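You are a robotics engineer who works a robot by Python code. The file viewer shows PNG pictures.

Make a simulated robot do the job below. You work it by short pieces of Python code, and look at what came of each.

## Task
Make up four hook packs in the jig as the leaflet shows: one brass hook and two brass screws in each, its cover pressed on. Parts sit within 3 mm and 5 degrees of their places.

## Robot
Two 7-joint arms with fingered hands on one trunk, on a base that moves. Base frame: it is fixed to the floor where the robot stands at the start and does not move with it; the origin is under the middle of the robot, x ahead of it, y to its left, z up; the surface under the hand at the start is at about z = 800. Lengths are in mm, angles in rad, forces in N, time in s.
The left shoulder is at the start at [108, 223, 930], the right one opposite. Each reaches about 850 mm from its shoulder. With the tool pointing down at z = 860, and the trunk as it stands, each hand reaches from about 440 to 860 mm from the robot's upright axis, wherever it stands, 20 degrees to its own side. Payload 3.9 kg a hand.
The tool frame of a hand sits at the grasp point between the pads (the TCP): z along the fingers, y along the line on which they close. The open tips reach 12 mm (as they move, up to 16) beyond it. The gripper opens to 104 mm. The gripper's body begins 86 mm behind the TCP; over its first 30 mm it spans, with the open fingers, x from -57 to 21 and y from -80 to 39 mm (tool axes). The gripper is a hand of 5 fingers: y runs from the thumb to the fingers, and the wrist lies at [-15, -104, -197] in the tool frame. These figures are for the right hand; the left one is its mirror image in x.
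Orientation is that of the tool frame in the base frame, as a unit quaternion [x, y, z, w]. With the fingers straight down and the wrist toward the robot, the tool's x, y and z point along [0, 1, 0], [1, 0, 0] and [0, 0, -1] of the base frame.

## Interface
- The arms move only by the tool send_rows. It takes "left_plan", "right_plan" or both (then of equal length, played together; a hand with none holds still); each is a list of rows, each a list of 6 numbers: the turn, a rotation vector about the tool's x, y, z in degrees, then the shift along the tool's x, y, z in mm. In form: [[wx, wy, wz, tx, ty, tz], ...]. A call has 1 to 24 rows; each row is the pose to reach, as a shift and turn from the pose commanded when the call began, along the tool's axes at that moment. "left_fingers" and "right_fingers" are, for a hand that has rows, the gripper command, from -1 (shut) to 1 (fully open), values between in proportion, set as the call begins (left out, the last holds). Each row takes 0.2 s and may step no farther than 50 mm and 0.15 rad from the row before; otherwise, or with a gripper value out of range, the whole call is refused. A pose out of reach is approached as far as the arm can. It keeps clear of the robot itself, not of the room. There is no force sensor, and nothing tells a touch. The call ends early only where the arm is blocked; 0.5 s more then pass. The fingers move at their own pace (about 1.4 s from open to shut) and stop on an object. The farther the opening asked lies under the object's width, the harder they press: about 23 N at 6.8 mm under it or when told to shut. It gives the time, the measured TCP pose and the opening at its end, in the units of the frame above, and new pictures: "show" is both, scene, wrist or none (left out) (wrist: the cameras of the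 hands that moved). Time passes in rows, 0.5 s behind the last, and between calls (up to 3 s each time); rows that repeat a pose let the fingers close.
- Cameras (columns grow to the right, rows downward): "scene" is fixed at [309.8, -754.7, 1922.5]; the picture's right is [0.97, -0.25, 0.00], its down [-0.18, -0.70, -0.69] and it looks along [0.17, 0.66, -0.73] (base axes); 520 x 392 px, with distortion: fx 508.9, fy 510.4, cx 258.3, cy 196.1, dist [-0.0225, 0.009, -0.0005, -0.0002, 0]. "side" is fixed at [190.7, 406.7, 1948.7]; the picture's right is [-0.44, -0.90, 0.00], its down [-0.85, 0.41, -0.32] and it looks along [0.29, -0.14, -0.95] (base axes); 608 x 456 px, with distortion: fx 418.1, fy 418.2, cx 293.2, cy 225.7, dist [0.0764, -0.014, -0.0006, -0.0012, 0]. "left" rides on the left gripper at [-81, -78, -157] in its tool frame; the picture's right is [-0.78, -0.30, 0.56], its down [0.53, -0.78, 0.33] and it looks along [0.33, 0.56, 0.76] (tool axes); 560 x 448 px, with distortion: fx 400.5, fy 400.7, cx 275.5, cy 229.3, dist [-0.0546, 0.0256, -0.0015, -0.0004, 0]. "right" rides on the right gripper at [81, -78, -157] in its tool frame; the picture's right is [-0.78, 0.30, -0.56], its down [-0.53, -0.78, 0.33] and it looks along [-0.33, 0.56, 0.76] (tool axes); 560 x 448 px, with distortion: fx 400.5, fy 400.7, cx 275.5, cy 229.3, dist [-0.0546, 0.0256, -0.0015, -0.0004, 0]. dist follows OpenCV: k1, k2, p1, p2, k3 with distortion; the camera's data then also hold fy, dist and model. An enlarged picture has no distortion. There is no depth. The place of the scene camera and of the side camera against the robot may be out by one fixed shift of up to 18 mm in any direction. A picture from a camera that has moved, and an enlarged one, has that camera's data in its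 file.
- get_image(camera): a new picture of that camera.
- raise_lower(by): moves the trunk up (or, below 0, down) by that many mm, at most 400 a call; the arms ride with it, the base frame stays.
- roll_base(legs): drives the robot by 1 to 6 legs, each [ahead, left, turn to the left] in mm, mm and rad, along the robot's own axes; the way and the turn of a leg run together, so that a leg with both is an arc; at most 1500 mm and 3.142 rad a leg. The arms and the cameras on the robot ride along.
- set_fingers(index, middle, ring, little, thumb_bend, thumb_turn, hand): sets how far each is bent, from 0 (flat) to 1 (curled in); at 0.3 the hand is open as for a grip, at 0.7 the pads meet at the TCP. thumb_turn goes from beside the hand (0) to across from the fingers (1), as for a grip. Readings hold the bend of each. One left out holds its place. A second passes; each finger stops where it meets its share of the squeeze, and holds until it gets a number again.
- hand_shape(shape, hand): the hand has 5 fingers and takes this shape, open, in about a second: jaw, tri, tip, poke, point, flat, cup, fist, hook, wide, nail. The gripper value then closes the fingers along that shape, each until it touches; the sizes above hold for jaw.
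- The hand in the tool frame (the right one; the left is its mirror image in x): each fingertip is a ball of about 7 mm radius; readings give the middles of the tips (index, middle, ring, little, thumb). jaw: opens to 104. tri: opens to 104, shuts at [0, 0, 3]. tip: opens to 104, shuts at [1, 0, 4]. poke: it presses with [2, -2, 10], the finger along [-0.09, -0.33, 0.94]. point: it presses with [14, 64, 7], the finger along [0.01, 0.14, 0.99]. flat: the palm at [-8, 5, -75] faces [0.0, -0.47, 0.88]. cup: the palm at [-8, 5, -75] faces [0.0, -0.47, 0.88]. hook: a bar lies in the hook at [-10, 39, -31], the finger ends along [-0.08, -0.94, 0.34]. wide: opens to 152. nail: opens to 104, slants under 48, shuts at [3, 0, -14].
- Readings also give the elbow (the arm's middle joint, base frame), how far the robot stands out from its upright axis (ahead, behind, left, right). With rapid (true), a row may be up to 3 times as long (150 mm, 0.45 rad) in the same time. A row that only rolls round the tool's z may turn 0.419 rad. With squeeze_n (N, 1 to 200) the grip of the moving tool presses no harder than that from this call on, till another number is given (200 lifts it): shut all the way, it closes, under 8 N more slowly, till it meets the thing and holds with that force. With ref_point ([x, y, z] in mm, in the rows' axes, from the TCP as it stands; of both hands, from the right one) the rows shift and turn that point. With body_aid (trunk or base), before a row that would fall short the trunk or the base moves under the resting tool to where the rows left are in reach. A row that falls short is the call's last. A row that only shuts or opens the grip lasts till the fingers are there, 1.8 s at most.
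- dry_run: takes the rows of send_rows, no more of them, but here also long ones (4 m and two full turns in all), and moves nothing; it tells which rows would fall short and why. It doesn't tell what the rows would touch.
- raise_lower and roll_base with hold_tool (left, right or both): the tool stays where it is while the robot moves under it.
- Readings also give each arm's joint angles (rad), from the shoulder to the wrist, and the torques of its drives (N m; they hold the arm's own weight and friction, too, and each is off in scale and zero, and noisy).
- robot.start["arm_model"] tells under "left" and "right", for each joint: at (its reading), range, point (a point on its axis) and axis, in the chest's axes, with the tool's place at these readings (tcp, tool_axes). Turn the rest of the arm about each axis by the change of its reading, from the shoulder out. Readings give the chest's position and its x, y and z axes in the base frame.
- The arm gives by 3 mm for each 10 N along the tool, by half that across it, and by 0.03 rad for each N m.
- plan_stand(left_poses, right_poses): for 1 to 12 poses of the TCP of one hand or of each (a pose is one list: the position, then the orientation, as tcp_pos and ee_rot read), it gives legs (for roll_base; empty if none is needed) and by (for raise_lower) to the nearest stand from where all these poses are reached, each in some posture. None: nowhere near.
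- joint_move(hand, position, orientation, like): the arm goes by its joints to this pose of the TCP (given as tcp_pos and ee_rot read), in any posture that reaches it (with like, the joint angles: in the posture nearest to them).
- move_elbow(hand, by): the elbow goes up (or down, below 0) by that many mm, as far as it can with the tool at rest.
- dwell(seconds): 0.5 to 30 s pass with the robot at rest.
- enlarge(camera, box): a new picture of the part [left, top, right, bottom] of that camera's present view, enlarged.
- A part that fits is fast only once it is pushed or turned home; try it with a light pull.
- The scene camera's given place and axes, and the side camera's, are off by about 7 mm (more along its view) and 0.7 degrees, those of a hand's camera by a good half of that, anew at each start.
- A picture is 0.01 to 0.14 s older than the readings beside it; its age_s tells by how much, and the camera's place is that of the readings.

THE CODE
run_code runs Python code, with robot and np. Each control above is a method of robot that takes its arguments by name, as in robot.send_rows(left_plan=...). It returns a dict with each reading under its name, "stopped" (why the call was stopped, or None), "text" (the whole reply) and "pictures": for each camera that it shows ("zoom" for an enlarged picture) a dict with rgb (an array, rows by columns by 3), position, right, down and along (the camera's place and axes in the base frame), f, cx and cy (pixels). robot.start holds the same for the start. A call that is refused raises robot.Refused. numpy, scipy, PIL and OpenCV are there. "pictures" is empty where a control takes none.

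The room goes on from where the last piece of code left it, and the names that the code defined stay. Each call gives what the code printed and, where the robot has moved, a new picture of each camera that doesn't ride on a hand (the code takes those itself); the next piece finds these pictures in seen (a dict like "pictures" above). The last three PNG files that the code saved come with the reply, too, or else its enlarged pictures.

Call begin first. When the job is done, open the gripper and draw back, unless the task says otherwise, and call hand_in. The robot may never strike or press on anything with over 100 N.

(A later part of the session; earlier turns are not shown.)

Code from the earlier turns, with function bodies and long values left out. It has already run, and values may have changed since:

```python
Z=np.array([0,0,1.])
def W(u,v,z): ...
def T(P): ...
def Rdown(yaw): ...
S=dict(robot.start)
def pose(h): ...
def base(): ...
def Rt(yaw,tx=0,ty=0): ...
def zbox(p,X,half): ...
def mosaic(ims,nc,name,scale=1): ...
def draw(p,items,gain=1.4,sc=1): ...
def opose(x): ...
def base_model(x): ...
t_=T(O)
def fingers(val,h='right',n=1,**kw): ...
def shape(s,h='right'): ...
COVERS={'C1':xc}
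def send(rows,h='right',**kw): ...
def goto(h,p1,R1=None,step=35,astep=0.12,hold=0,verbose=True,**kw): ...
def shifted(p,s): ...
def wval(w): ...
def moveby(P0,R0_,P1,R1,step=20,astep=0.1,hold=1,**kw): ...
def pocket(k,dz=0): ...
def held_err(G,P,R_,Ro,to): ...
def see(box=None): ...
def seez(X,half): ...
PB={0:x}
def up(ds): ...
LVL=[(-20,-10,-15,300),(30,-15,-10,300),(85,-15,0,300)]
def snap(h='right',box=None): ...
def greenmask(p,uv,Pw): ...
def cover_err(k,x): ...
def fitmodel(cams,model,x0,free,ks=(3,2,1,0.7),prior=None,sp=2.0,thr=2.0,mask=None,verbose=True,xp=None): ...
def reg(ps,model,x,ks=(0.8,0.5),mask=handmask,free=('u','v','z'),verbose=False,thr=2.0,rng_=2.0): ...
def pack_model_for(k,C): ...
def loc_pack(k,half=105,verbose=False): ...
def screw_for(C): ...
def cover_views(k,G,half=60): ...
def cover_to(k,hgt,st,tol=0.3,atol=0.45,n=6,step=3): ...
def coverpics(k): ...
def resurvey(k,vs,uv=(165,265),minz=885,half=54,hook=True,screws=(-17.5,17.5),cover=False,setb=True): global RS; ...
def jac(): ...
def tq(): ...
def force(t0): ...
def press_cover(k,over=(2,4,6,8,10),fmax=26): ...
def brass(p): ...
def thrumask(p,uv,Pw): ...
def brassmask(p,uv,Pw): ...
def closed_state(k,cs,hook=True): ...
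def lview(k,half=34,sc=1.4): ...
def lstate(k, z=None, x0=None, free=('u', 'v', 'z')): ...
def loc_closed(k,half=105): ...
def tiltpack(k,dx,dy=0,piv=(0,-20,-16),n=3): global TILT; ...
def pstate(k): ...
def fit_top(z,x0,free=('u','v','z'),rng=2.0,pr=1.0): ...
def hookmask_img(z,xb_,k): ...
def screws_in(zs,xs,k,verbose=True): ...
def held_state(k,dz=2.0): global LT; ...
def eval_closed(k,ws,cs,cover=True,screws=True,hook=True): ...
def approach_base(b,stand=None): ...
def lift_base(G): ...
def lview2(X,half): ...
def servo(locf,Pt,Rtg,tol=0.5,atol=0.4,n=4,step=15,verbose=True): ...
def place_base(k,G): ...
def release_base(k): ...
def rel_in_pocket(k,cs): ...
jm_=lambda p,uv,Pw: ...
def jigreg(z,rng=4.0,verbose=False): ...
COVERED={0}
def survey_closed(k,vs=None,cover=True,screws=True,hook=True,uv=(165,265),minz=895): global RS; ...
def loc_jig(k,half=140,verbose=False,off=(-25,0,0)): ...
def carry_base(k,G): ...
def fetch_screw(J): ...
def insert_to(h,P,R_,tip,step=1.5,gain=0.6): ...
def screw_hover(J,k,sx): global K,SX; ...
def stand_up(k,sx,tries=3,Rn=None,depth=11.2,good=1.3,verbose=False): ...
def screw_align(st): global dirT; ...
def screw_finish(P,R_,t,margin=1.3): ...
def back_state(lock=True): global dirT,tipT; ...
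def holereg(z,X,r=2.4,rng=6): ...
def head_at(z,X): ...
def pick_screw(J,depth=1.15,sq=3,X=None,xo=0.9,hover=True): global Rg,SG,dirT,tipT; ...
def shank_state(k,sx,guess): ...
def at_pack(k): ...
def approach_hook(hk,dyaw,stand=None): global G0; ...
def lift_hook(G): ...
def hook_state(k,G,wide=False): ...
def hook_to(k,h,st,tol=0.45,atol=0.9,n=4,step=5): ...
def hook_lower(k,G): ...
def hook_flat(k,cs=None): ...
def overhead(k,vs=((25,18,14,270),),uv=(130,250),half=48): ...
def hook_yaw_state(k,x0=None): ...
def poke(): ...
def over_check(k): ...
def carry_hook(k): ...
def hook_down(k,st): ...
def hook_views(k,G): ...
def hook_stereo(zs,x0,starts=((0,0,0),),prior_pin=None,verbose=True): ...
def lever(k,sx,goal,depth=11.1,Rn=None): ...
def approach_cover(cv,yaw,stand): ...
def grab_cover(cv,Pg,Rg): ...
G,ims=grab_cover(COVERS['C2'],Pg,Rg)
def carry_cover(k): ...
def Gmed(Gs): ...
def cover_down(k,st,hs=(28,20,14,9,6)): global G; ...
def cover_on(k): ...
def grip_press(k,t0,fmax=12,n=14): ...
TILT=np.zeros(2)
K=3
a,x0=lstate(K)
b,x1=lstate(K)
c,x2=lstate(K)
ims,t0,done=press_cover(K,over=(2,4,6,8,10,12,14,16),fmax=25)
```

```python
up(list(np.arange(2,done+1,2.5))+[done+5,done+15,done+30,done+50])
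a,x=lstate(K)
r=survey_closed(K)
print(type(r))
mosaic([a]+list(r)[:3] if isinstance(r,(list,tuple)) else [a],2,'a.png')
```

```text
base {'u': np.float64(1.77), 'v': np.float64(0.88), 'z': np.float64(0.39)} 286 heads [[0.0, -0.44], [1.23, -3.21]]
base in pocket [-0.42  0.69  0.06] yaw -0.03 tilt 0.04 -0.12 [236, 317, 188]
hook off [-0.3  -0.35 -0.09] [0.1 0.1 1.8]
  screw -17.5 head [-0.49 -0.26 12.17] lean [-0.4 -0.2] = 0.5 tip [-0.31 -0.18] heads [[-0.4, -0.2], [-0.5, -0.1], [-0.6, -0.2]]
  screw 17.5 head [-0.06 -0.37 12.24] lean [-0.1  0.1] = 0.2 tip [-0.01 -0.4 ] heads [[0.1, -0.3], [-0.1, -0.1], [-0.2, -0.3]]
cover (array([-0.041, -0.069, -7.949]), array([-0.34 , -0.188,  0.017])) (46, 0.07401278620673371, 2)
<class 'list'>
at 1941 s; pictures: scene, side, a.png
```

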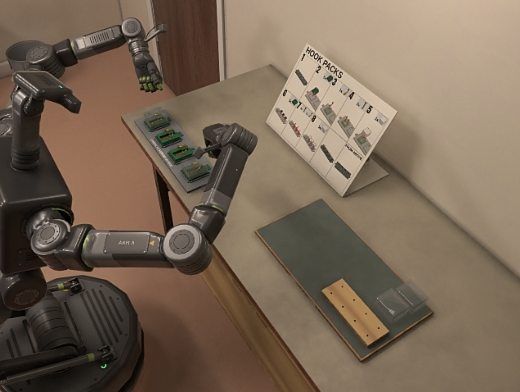

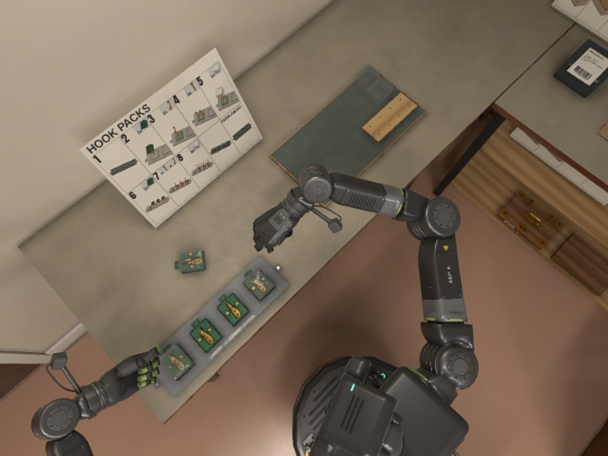

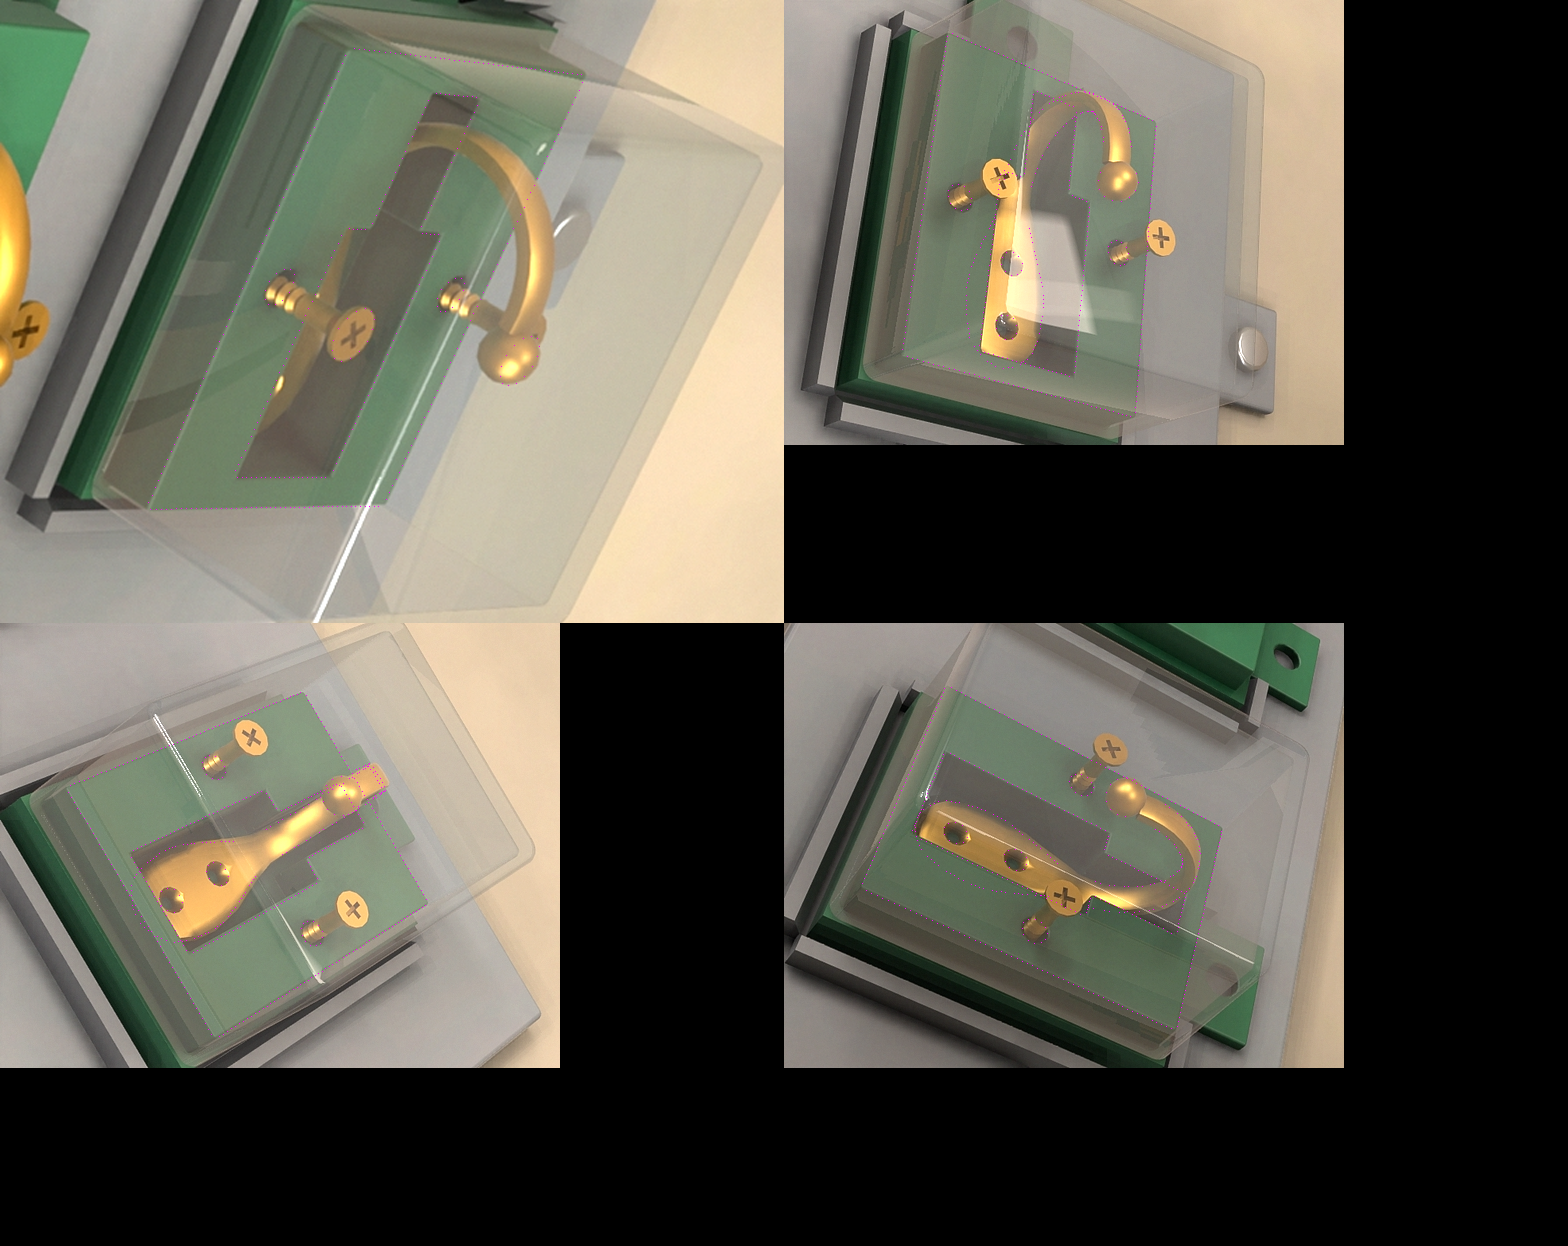

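```python
def pull_grip(k):
    Rb,tb=opose(PB[k]); Rg=Rt(PB[k]['yaw'],0,0); Pg=tb+Z*24.2
    P,R_=pose('right')
    if P[2]<Pg[2]+45: up((5,15,30,45))
    goto('right',Pg+Z*60,Rg,hold=1,verbose=False)
    send([[0]*6],squeeze_n=200); shape('tri'); fingers(wval(80),n=3)
    goto('right',Pg+Z*30,Rg,hold=2,verbose=False)
    p,z,P,R_,s=loc_pack(k); print('shift',T(s))
    moveby(P,R_,Pg+Z*10,Rg,step=6,hold=1)
    p,z,P,R_,s=servo(lambda:loc_pack(k),Pg,Rg,tol=0.4,atol=0.5,n=7,step=2.5)
    print('err',Rb.T@(P-Pg))
    fingers(wval(70),n=3,squeeze_n=3); a,x=lstate(k)
    return a
a=pull_grip(K); mosaic([a,draw(see(),[])],2,'a.png'); print(S['right_gripper_width'],S['right_fingertips'])
```

```text
shift [-0.467 -0.86  -0.66 ]
servo it 5 err [0.113 0.16  0.044] [ 0.206  0.094 -0.004] shift [ 0.585  0.087 -0.998]
err [-0.159  0.114  0.044]
base {'u': np.float64(1.09), 'v': np.float64(1.1), 'z': np.float64(0.85)} 276 heads [[-0.02, -0.34], [-1.81, 2.33]]
70.3 [[8.4, 40.5, 3.7], [-9.0, 41.7, 4.6], [-25.3, -6.9, -55.3], [-35.8, -7.3, -62.4], [0.1, -43.6, 2.4]]
at 1954 s; pictures: scene, side, a.png
```

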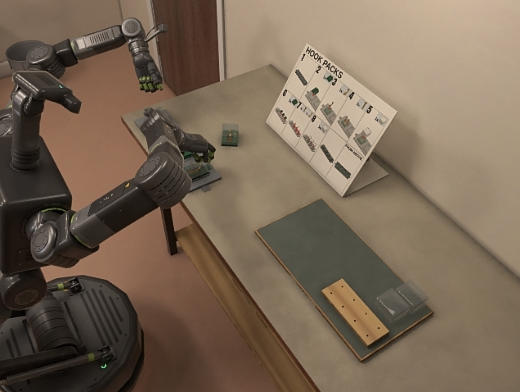

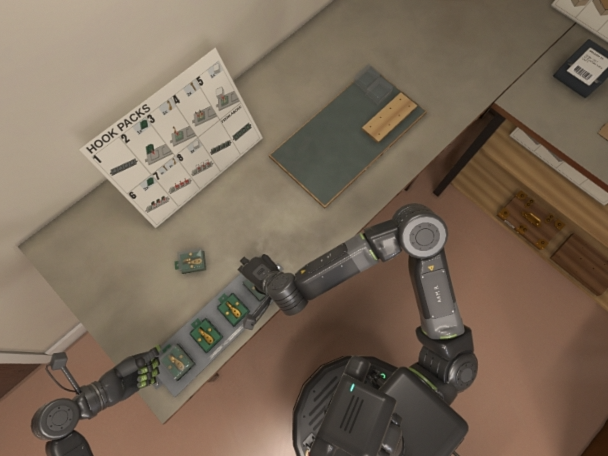

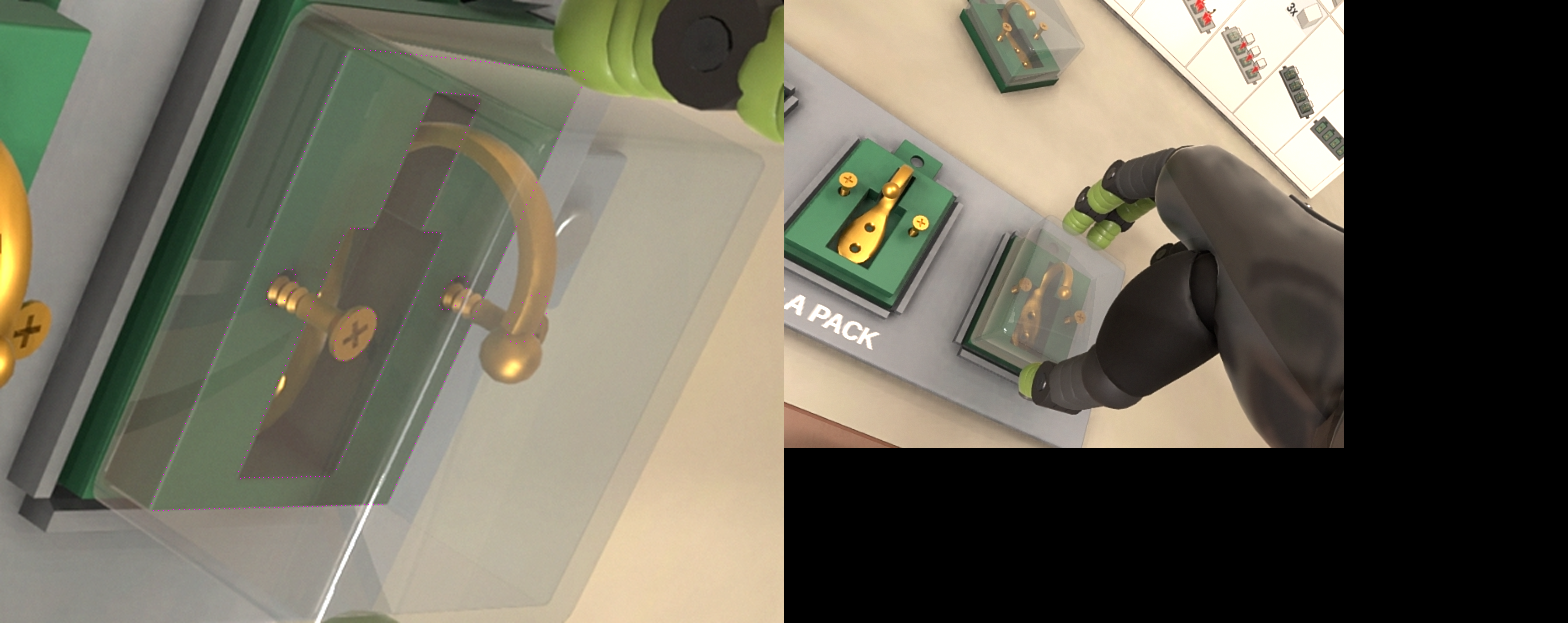

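```python
def pull_do(k):
    fingers(wval(61.5),n=6,squeeze_n=3); fingers(wval(61.5),n=3,squeeze_n=10); print(S['right_gripper_width'])
    a,xa=lstate(k); z0=T(pose('right')[0])[2]
    up((0.4,0.8,1.2,1.5,1.5,1.5)); b,xb=lstate(k); print('tcp up',T(pose('right')[0])[2]-z0,'base up',{q:round(xb[q]-xa[q],2) for q in 'uvz'})
    return a,b
a,b=pull_do(K); mosaic([a,b],2,'a.png')
```

```text
62.6
base {'u': np.float64(1.1), 'v': np.float64(1.45), 'z': np.float64(1.09)} 260 heads [[-0.02, -0.41], [-2.06, 2.28]]
base {'u': np.float64(-0.69), 'v': np.float64(-1.66), 'z': np.float64(0.39)} 230 heads [[0.53, -0.1], [-1.49, 2.95]]
tcp up 0.900000000000091 base up {'u': -1.79, 'v': -3.11, 'z': -0.7}
at 1958 s; pictures: scene, side, a.png
```

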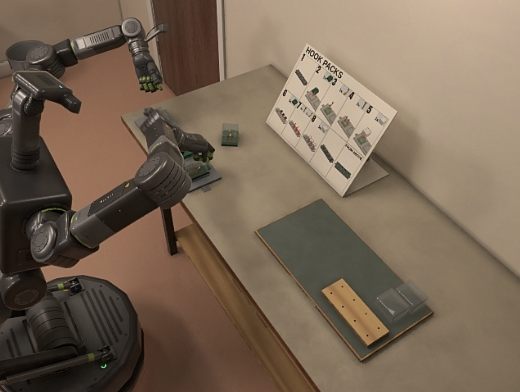

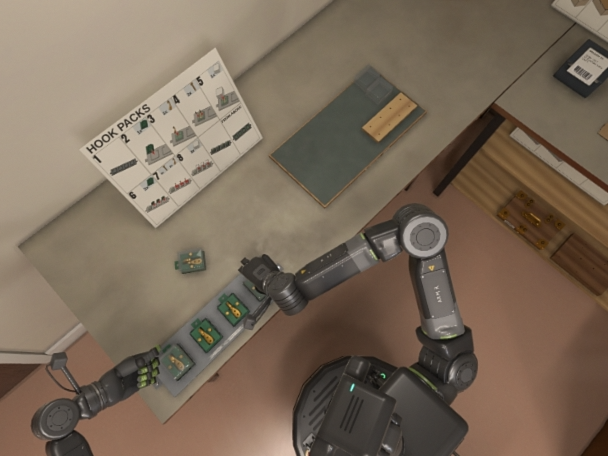

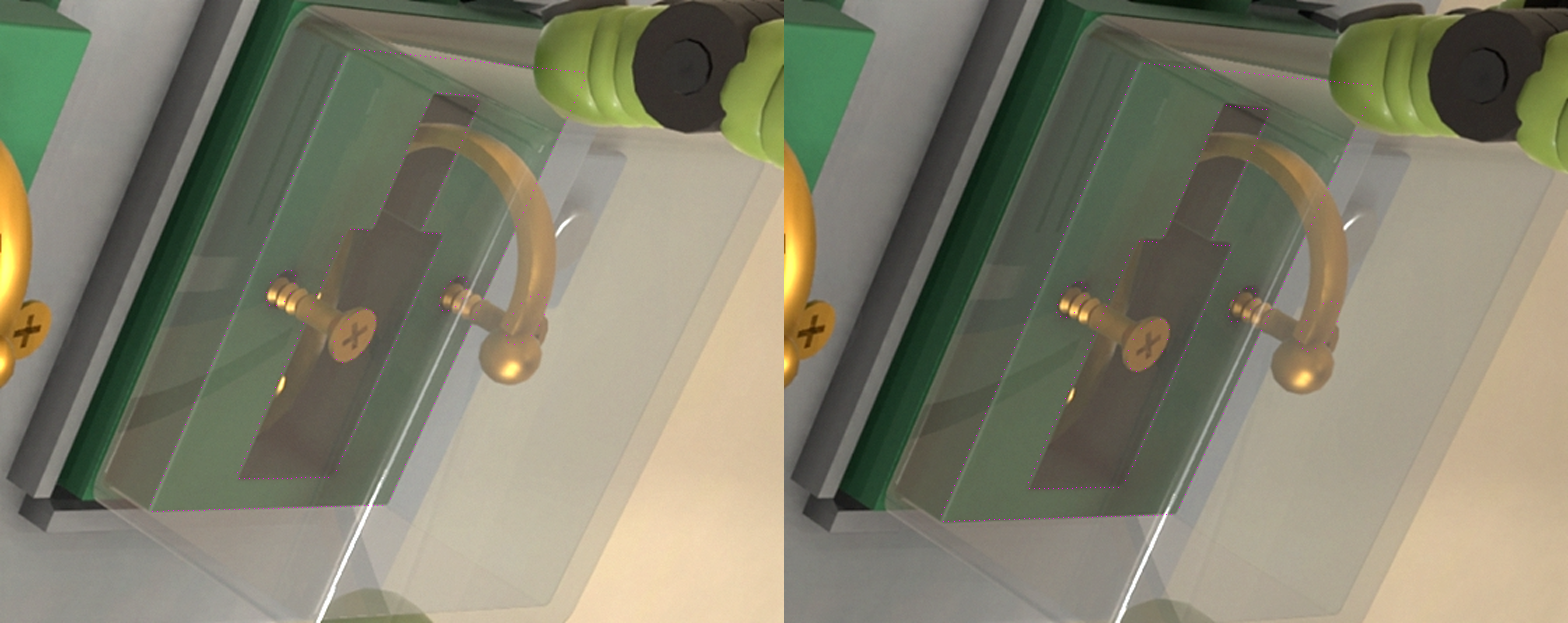

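```python
TILT[:]=0
def two_view(k):
    Rb,tb=opose(PB[k])
    p,z=seez(tb,105); s=jigreg(z); zr=shifted(see(zbox(p,tb+Z*5,50)),s)
    x=fit_top(zr,dict(PB[k]),('u','v','z'),rng=3)
    print('R (jig-registered)',{a:round(x[a]-PB[k].get(a,0),2) for a in('u','v','z','_n')},'shift',T(s))
    return draw(zr,[base_model(x)],gain=1.5,sc=1.4)
r=held_state(K,1.0)
c=two_view(K)
mosaic(list(r)[:2]+[c],2,'a.png')
```

```text
tilt [0. 0.] L [np.float64(0.42), np.float64(1.43), np.float64(2.37), -0.14, 0.56, 246] R [np.float64(-1.17), np.float64(0.27), np.float64(1.25), 222]
  screw -17.5 head [-0.46 -0.11 12.29] lean [-0.9 -0.5] = 1.0 tip [-0.1   0.11] heads [[-0.3, 0.0], [0.1, -0.2]]
  screw 17.5 head [ 0.31 -0.16 12.1 ] lean [1.1 0.4] = 1.1 tip [-0.14 -0.32] heads [[0.4, -0.1]]
R (jig-registered) {'u': np.float64(2.02), 'v': np.float64(-0.23), 'z': np.float64(1.02), '_n': 193} shift [ 2.936 -0.251  0.391]
Traceback (most recent call last):
  File "code232", line 10, in <module>
    mosaic(list(r)[:2]+[c],2,'a.png')
    ~~~~~~^^^^^^^^^^^^^^^^^^^^^^^^^^^
  File "code12", line 18, in mosaic
    ims=[np.array(i['rgb'] if isinstance(i,dict) else i).astype(np.uint8) for i in ims]
         ~~~~~~~~^^^^^^^^^^^^^^^^^^^^^^^^^^^^^^^^^^^^^^^
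ValueError: setting an array element with a sequence. The requested array has an inhomogeneous shape after 2 dimensions. The detected shape was (2, 3) + inhomogeneous part.
at 1958 s; pictures: 6548_zoom.png, 6550_zoom.png, 6551_zoom.png
```

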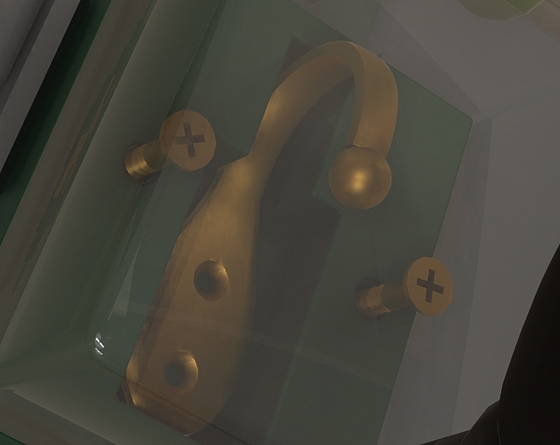

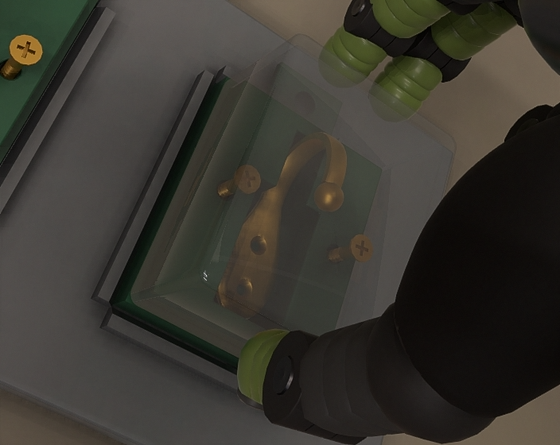

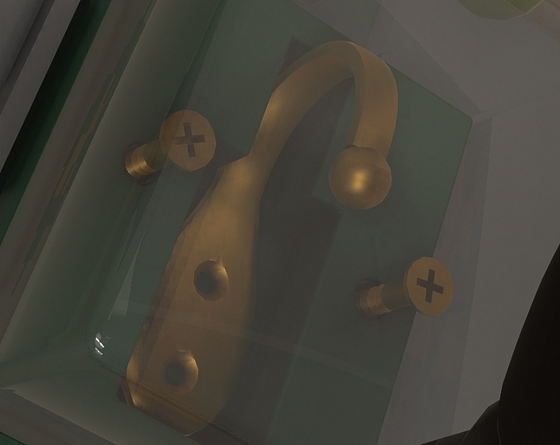

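```python
def pull_end(k,d=1.8):
    up([-x for x in np.linspace(0,d,8)[1:]]+[-d,-d])
    r=held_state(k,0.0)
    fingers(wval(66),n=4,squeeze_n=3); fingers(wval(80),n=4)
    up((2,5,10,18,30,45,60))
    return survey_closed(k)
r=pull_end(K); mosaic(r[:3],3,'a.png')
```

```text
tilt [0. 0.] L [np.float64(1.11), np.float64(1.6), np.float64(0.89), 0.04, -0.09, 256] R [np.float64(0.02), np.float64(1.23), np.float64(1.28), 225]
  screw -17.5 head [-0.57 -0.25 12.31] lean [-0.9 -0.7] = 1.2 tip [-0.19  0.05] heads [[-0.4, -0.1], [0.0, -0.3]]
  screw 17.5 head [ 0.06 -0.27 12.1 ] lean [ 1.2 -1.5] = 1.9 tip [-0.44  0.35] heads [[0.1, -0.2]]
base in pocket [ 0.2   1.11 -1.5 ] yaw 0.04 tilt 0.05 -0.01 [234, 298, 258]
hook off [-0.24 -0.22 -0.12] [ 0.7 -0.1  1.8]
  screw -17.5 head [-0.49 -0.34 12.27] lean [-0.1 -0.2] = 0.2 tip [-0.45 -0.26] heads [[-0.4, -0.2], [-0.5, -0.1], [-0.7, -0.3]]
  screw 17.5 head [-0.03 -0.43 12.21] lean [0.1 0.1] = 0.1 tip [-0.05 -0.47] heads [[0.1, -0.3], [-0.1, -0.2], [-0.1, -0.4]]
cover (array([-0.167, -0.272, -7.779]), array([-0.61 ,  0.118,  0.01 ])) (45, 0.09667469820115882, 2)
at 1971 s; pictures: scene, side, a.png
```

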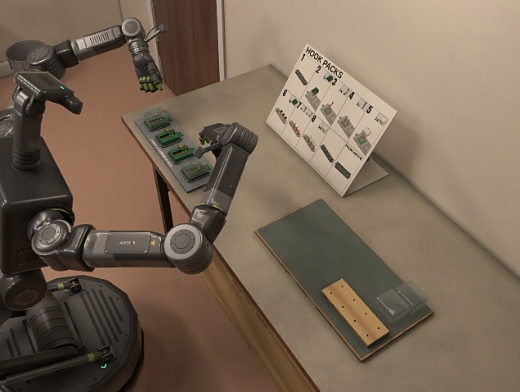

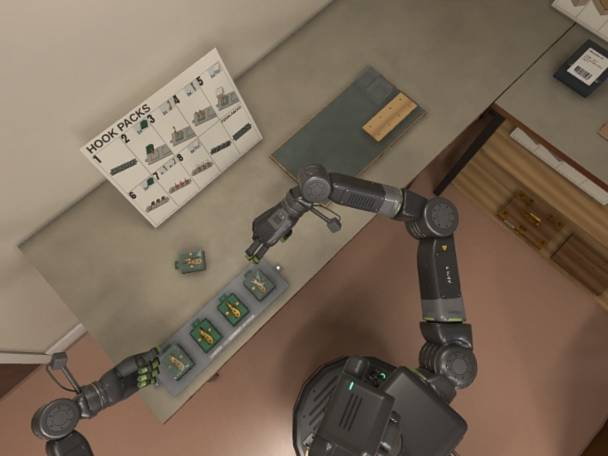

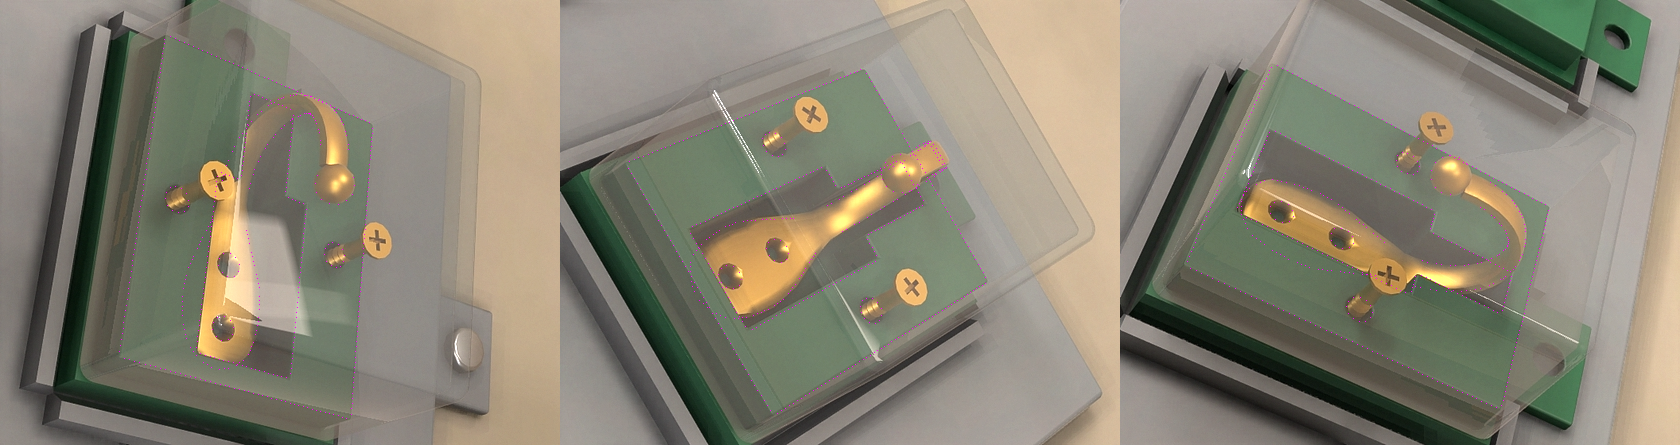

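```python
print(COVERS, base(), LVL)
print({k:{a:round(v,2) for a,v in PB[k].items() if a in('u','v','z','yaw')} for k in PB} if isinstance(PB,dict) else PB)
cv=COVERS['C3']
Rc,tc=opose(cv); print(T(tc), np.round(Rc,2), np.round(Rdown(90),2))
```

```text
{'C1': {'A': 26.80137499547003, 'B': 32.841908528054134, 'H': 37.63410298865295, 'ro': 0.5, 'u': 600.1106214306571, 'v': -258.42184265764985, 'z': 812, 'yaw': -9.109280476240608}, 'C2': {'u': 744.5414191125503, 'v': -109.52883574373753, 'z': 812, 'yaw': -21.878342321186295}, 'C3': {'u': 704.7350557589102, 'v': -436.07181477803266, 'z': 812, 'yaw': 90.35156308241885}, 'C4': {'u': 763.27889755463, 'v': -442.78208744963035, 'z': 812, 'yaw': 91.1764756283548}} [-38.244 297.162  -0.296] [(-20, -10, -15, 300), (30, -15, -10, 300), (85, -15, 0, 300)]
{0: {'u': np.float64(514.47), 'v': np.float64(531.42), 'z': np.float64(825.99), 'yaw': 0.41}, 1: {'u': np.float64(513.69), 'v': np.float64(437.75), 'z': np.float64(825.99), 'yaw': 0.38}, 2: {'u': np.float64(514.55), 'v': np.float64(343.87), 'z': np.float64(825.99), 'yaw': 0.45}, 3: {'u': np.float64(516.71), 'v': np.float64(249.61), 'z': np.float64(824.5), 'yaw': 0.42}}
[ 704.735 -436.072  812.   ] [[ 0.95 -0.31  0.  ]
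 [ 0.31  0.95  0.  ]
 [ 0.    0.    1.  ]] [[-0.95 -0.31  0.  ]
 [-0.31  0.95  0.  ]
 [ 0.    0.   -1.  ]]
at 1971 s; pictures: none, as the robot has not moved
```

```python
print(pocket(3,16.6))
pk=pocket(3,16.6); Rk,tk=opose(pk); t_=T(tk+Rk@np.array([-0.3,0.75,0])); PB[3]=dict(PB[3],u=t_[0],v=t_[1],z=825.99); print(PB[3])
cv=COVERS['C3']
Pg,Rg,ims=approach_cover(cv,cv['yaw'],(50,-390))
mosaic(ims,2,'a.png')
```

```text
(array([[ 0.315,  0.949,  0.   ],
       [-0.949,  0.315,  0.   ],
       [ 0.   ,  0.   ,  1.   ]]), array([413.168, 396.908, 825.994]))
Traceback (most recent call last):
  File "code235", line 2, in <module>
    pk=pocket(3,16.6); Rk,tk=opose(pk); t_=T(tk+Rk@np.array([-0.3,0.75,0])); PB[3]=dict(PB[3],u=t_[0],v=t_[1],z=825.99); print(PB[3])
                             ~~~~~^^^^
  File "code18", line 73, in opose
    R_=Rz(x['yaw']+18-90)@Rot.from_euler('xy',[x.get('rx',0),x.get('ry',0)],degrees=True).as_matrix(); return R_,W(x['u'],x['v'],x['z'])
          ~^^^^^^^
TypeError: tuple indices must be integers or slices, not str
at 1971 s; pictures: none, as the robot has not moved
```

```python
Rk,tk=pocket(3,16.6); t_=T(tk+Rk@np.array([-0.3,0.75,0])); PB[3]=dict(PB[3],u=t_[0],v=t_[1],z=825.99); print(PB[3])
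cv=COVERS['C3']
Pg,Rg,ims=approach_cover(cv,cv['yaw'],(50,-390))
mosaic(ims,2,'a.png')
```

```text
{'u': np.float64(516.3457326664183), 'v': np.float64(250.11040806450296), 'z': 825.99, 'yaw': 0.42210901455087474}
base [  52.4   -391.451   -0.296]
fit n 68 inl 66 med 0.058 {'u': 703.77, 'v': -434.73, 'yaw': 90.38}
shift [ 0.964 -1.342  0.   ]
at 1985 s; pictures: scene, side, a.png
```

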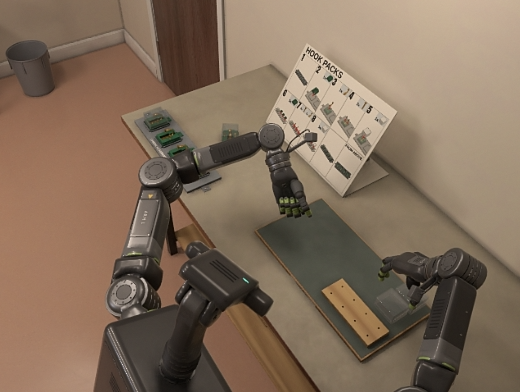

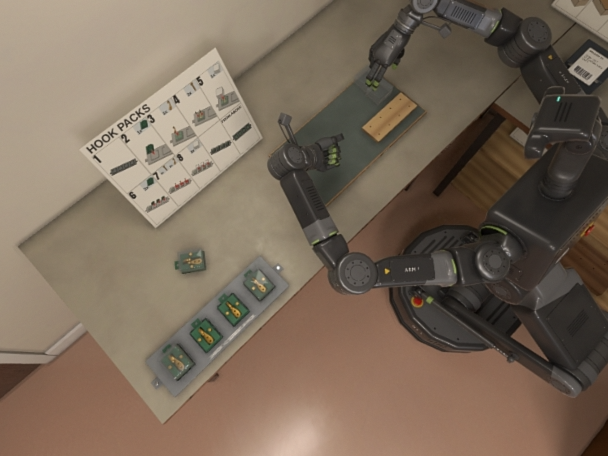

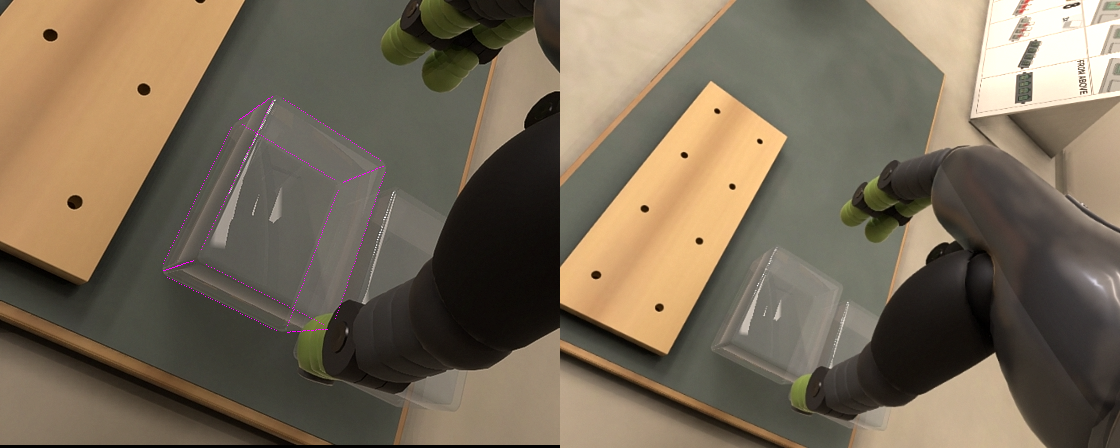

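```python
G,ims=grab_cover(cv,Pg,Rg)
mosaic(ims+[draw(see(),[])],3,'a.png')
```

```text
err [-0.958 -0.317 -0.517]
61.9 [[9.2, 37.3, 3.5], [-8.5, 37.6, 4.2], [-25.1, -5.6, -61.6], [-36.1, -6.6, -67.6], [1.0, -40.3, 3.5]]
at 1994 s; pictures: scene, side, a.png
```

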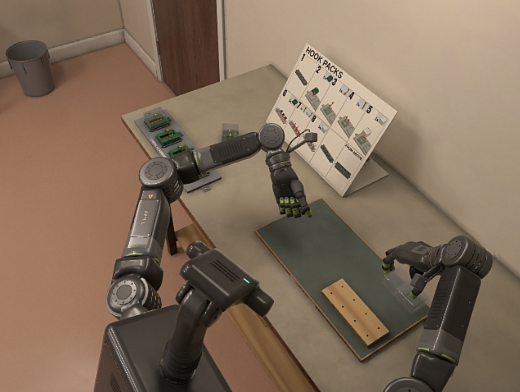

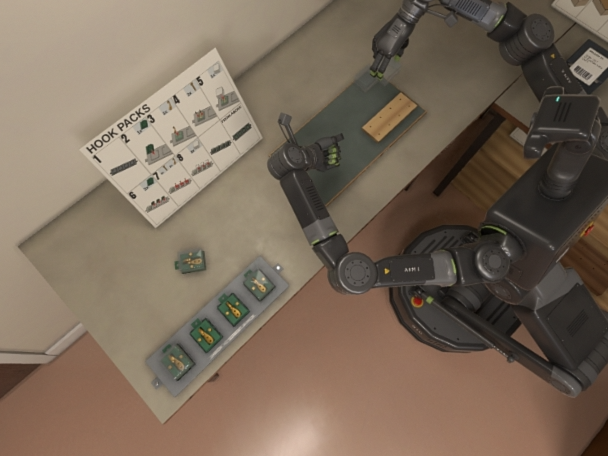

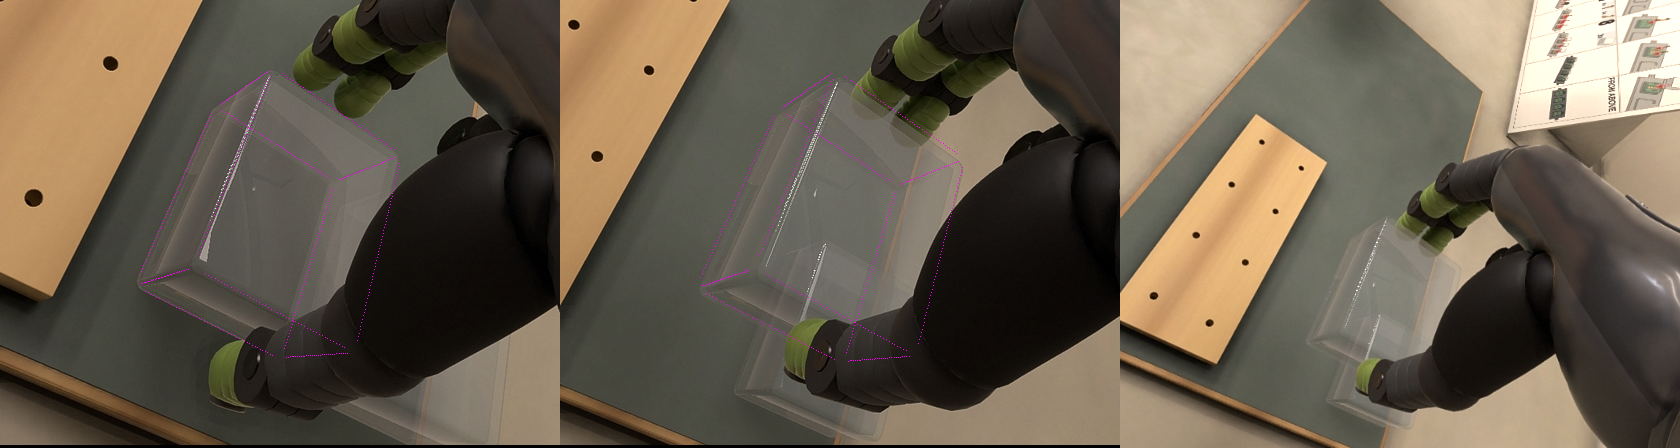

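```python
K=2; st=carry_cover(K); mosaic(st[3],2,'a.png')
```

```text
base [-35.276 393.668  -0.009]
cover vs base [-1.204 -1.79  35.15 ] [-0.215  2.113 -0.113] | dG [ 0.499 -1.977 -0.331] [0.387 2.176 0.065] q [21.    0.05  1.  ]
cover vs base [-1.24  -1.777 35.194] [-0.214  2.19  -0.108] | dG [ 0.031  0.022 -0.005] [-0.001  0.077 -0.004] q [22.    0.04  0.  ]
at 2005 s; pictures: scene, side, a.png
```

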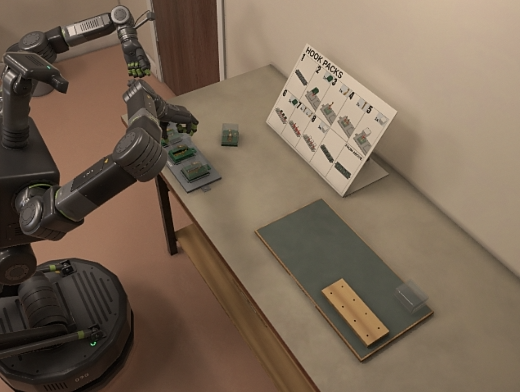

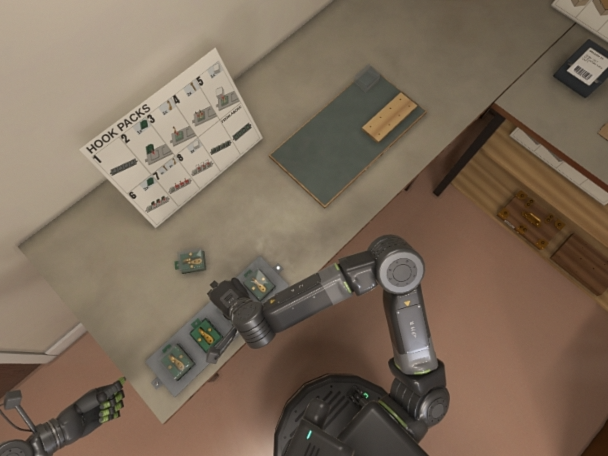

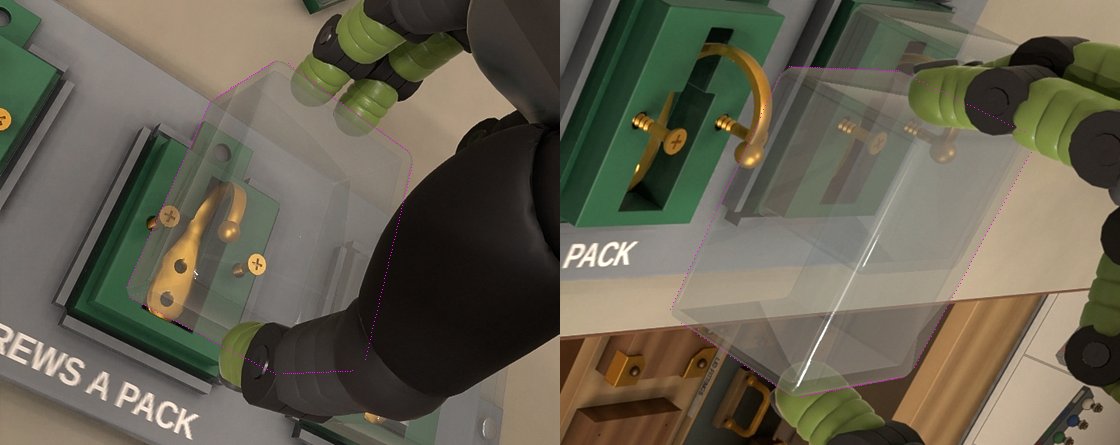

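```python
st=cover_down(K,st); mosaic(st[3],2,'a.png')
```

```text
cover vs base [ 0.971  0.313 27.564] [-0.121 -0.388 -0.051] | dG [-0.021  0.08   0.289] [ 0.051  0.085 -0.116] q [22.    0.05  0.  ]
cover vs base [-0.547 -0.011 19.682] [ 0.347 -0.246  0.301] | dG [-0.089  0.129  0.126] [-0.153 -0.175  0.093] q [24.    0.05  0.  ]
cover vs base [-0.06   0.161 14.669] [-0.741  0.484 -0.334] | dG [ 0.004 -0.054  0.045] [0.415 0.309 0.165] q [24.    0.06  1.  ]
cover vs base [-0.596 -0.262  9.196] [-0.404  0.355 -0.548] | dG [ 0.247 -0.098 -0.057] [0.476 0.516 0.413] q [22.    0.04  0.  ]
cover vs base [0.416 0.323 5.374] [0.261 0.235 0.016] | dG [ 0.101 -0.077  0.053] [0.003 0.054 0.131] q [24.    0.06  0.  ]
  G [ 0.53 -1.46 31.66] [0. 0. 0.]
  G [ 0.51 -1.38 31.95] [ 0.05  0.09 -0.12]
  G [ 0.43 -1.29 31.93] [-0.13 -0.13  0.03]
  G [ 0.51 -1.43 31.98] [0.42 0.31 0.17]
  G [ 0.76 -1.47 31.9 ] [0.53 0.6  0.45]
  G [ 0.61 -1.51 31.99] [0.42 0.36 0.3 ]
at 2011 s; pictures: scene, side, a.png
```

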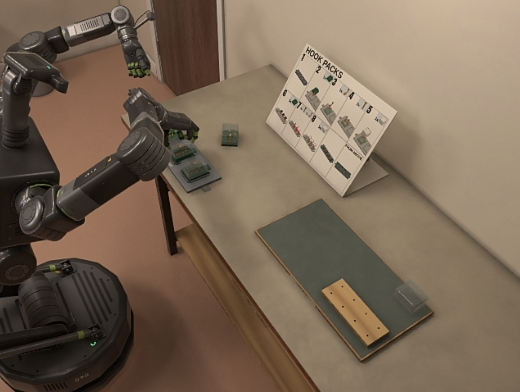

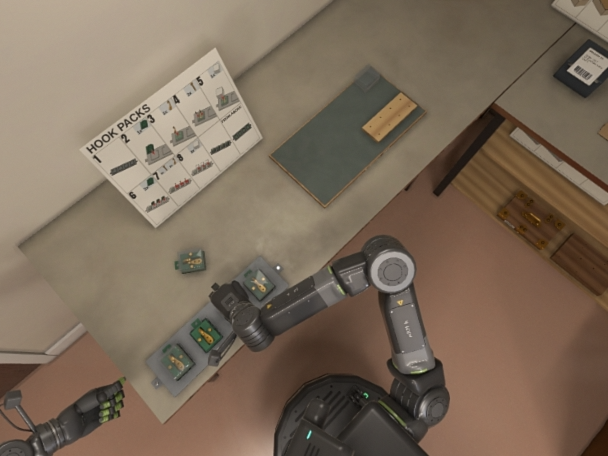

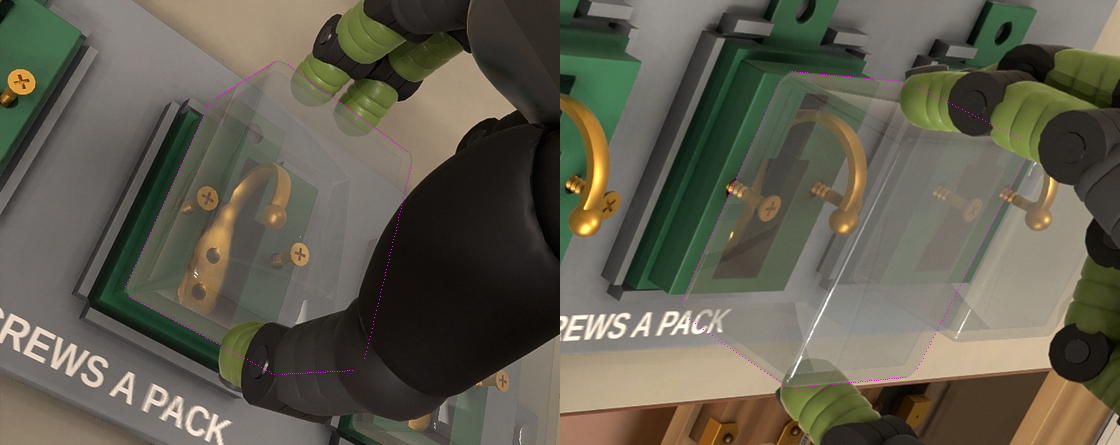

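```python
t0,ims=cover_on(K); mosaic(ims,2,'a.png')
```

```text
servo it 3 err [ 0.079 -0.068  0.292] [ 0.152 -0.234  0.093] shift [-0.002 -0.529  0.293]
held [-0.01  0.21  2.09] [0.23 0.15 0.09]
held [ 0.13  0.62 -1.69] [0.24 0.2  0.14] F [ 2.7  1.2 -1.6] [9.2, 37.3, 3.5] [1.0, -40.3, 3.5]
held [ 0.39  0.18 -4.18] [0.27 0.19 0.08] F [ 3.9  3.  -2.7] [9.2, 37.3, 3.5] [1.0, -40.3, 3.5]
held [-0.23  0.3  -6.6 ] [0.3  0.21 0.02] F [ 1.8  1.4 -1.2] [9.2, 37.3, 3.5] [1.0, -40.3, 3.5]
at 2017 s; pictures: scene, side, a.png
```

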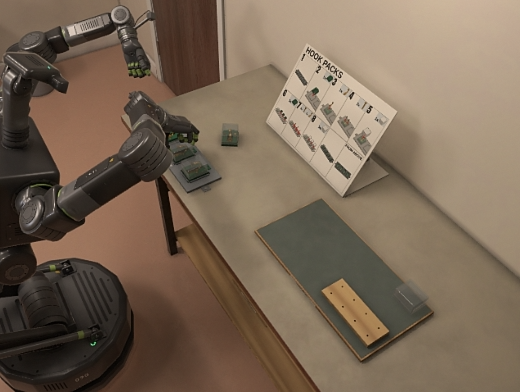

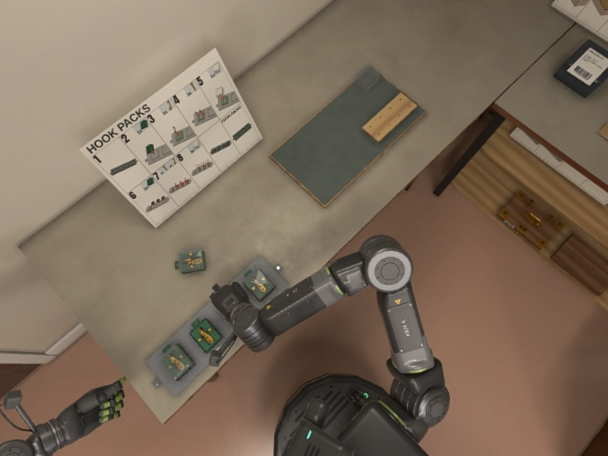

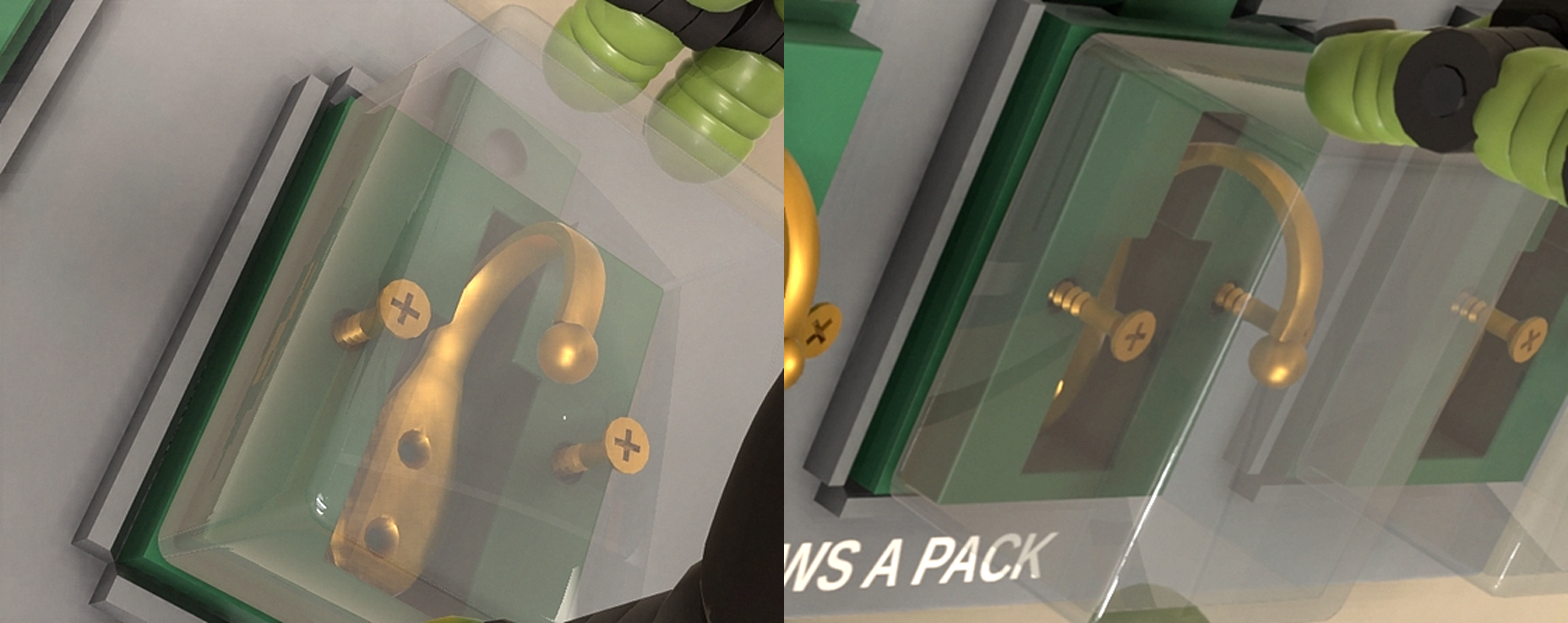

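```python
def seat_release(k,t0):
    Rb,tb=opose(PB[k]); p,z,P,R_,s=loc_pack(k); e,er=held_err(G,P,R_,Rb,tb); d=e[2]+9.2
    up([-x for x in np.linspace(0,d,int(d/0.4)+2)[1:]]+[-d,-d])
    p,z,P,R_,s=loc_pack(k); e,er=held_err(G,P,R_,Rb,tb); print('held',e.round(2),er.round(2),'F',force(t0).round(1))
    a,x=lstate(k)
    fingers(wval(66),n=4,squeeze_n=3); fingers(wval(80),n=4)
    up((2,5,10,18,30,45,60)); b,x=lstate(k)
    return [a,b]
ims=seat_release(K,t0); mosaic(ims,2,'a.png')
```

```text
held [ 0.07 -0.07 -8.15] [0.26 0.18 0.11] F [ 3.9  3.1 -2.9]
base {'u': np.float64(0.48), 'v': np.float64(1.11), 'z': np.float64(0.83)} 260 heads [[0.54, -0.05], [0.31, 0.56]]
base {'u': np.float64(0.58), 'v': np.float64(0.5), 'z': np.float64(0.45)} 264 heads [[0.76, -0.02], [0.47, 0.6]]
at 2024 s; pictures: scene, side, a.png
```

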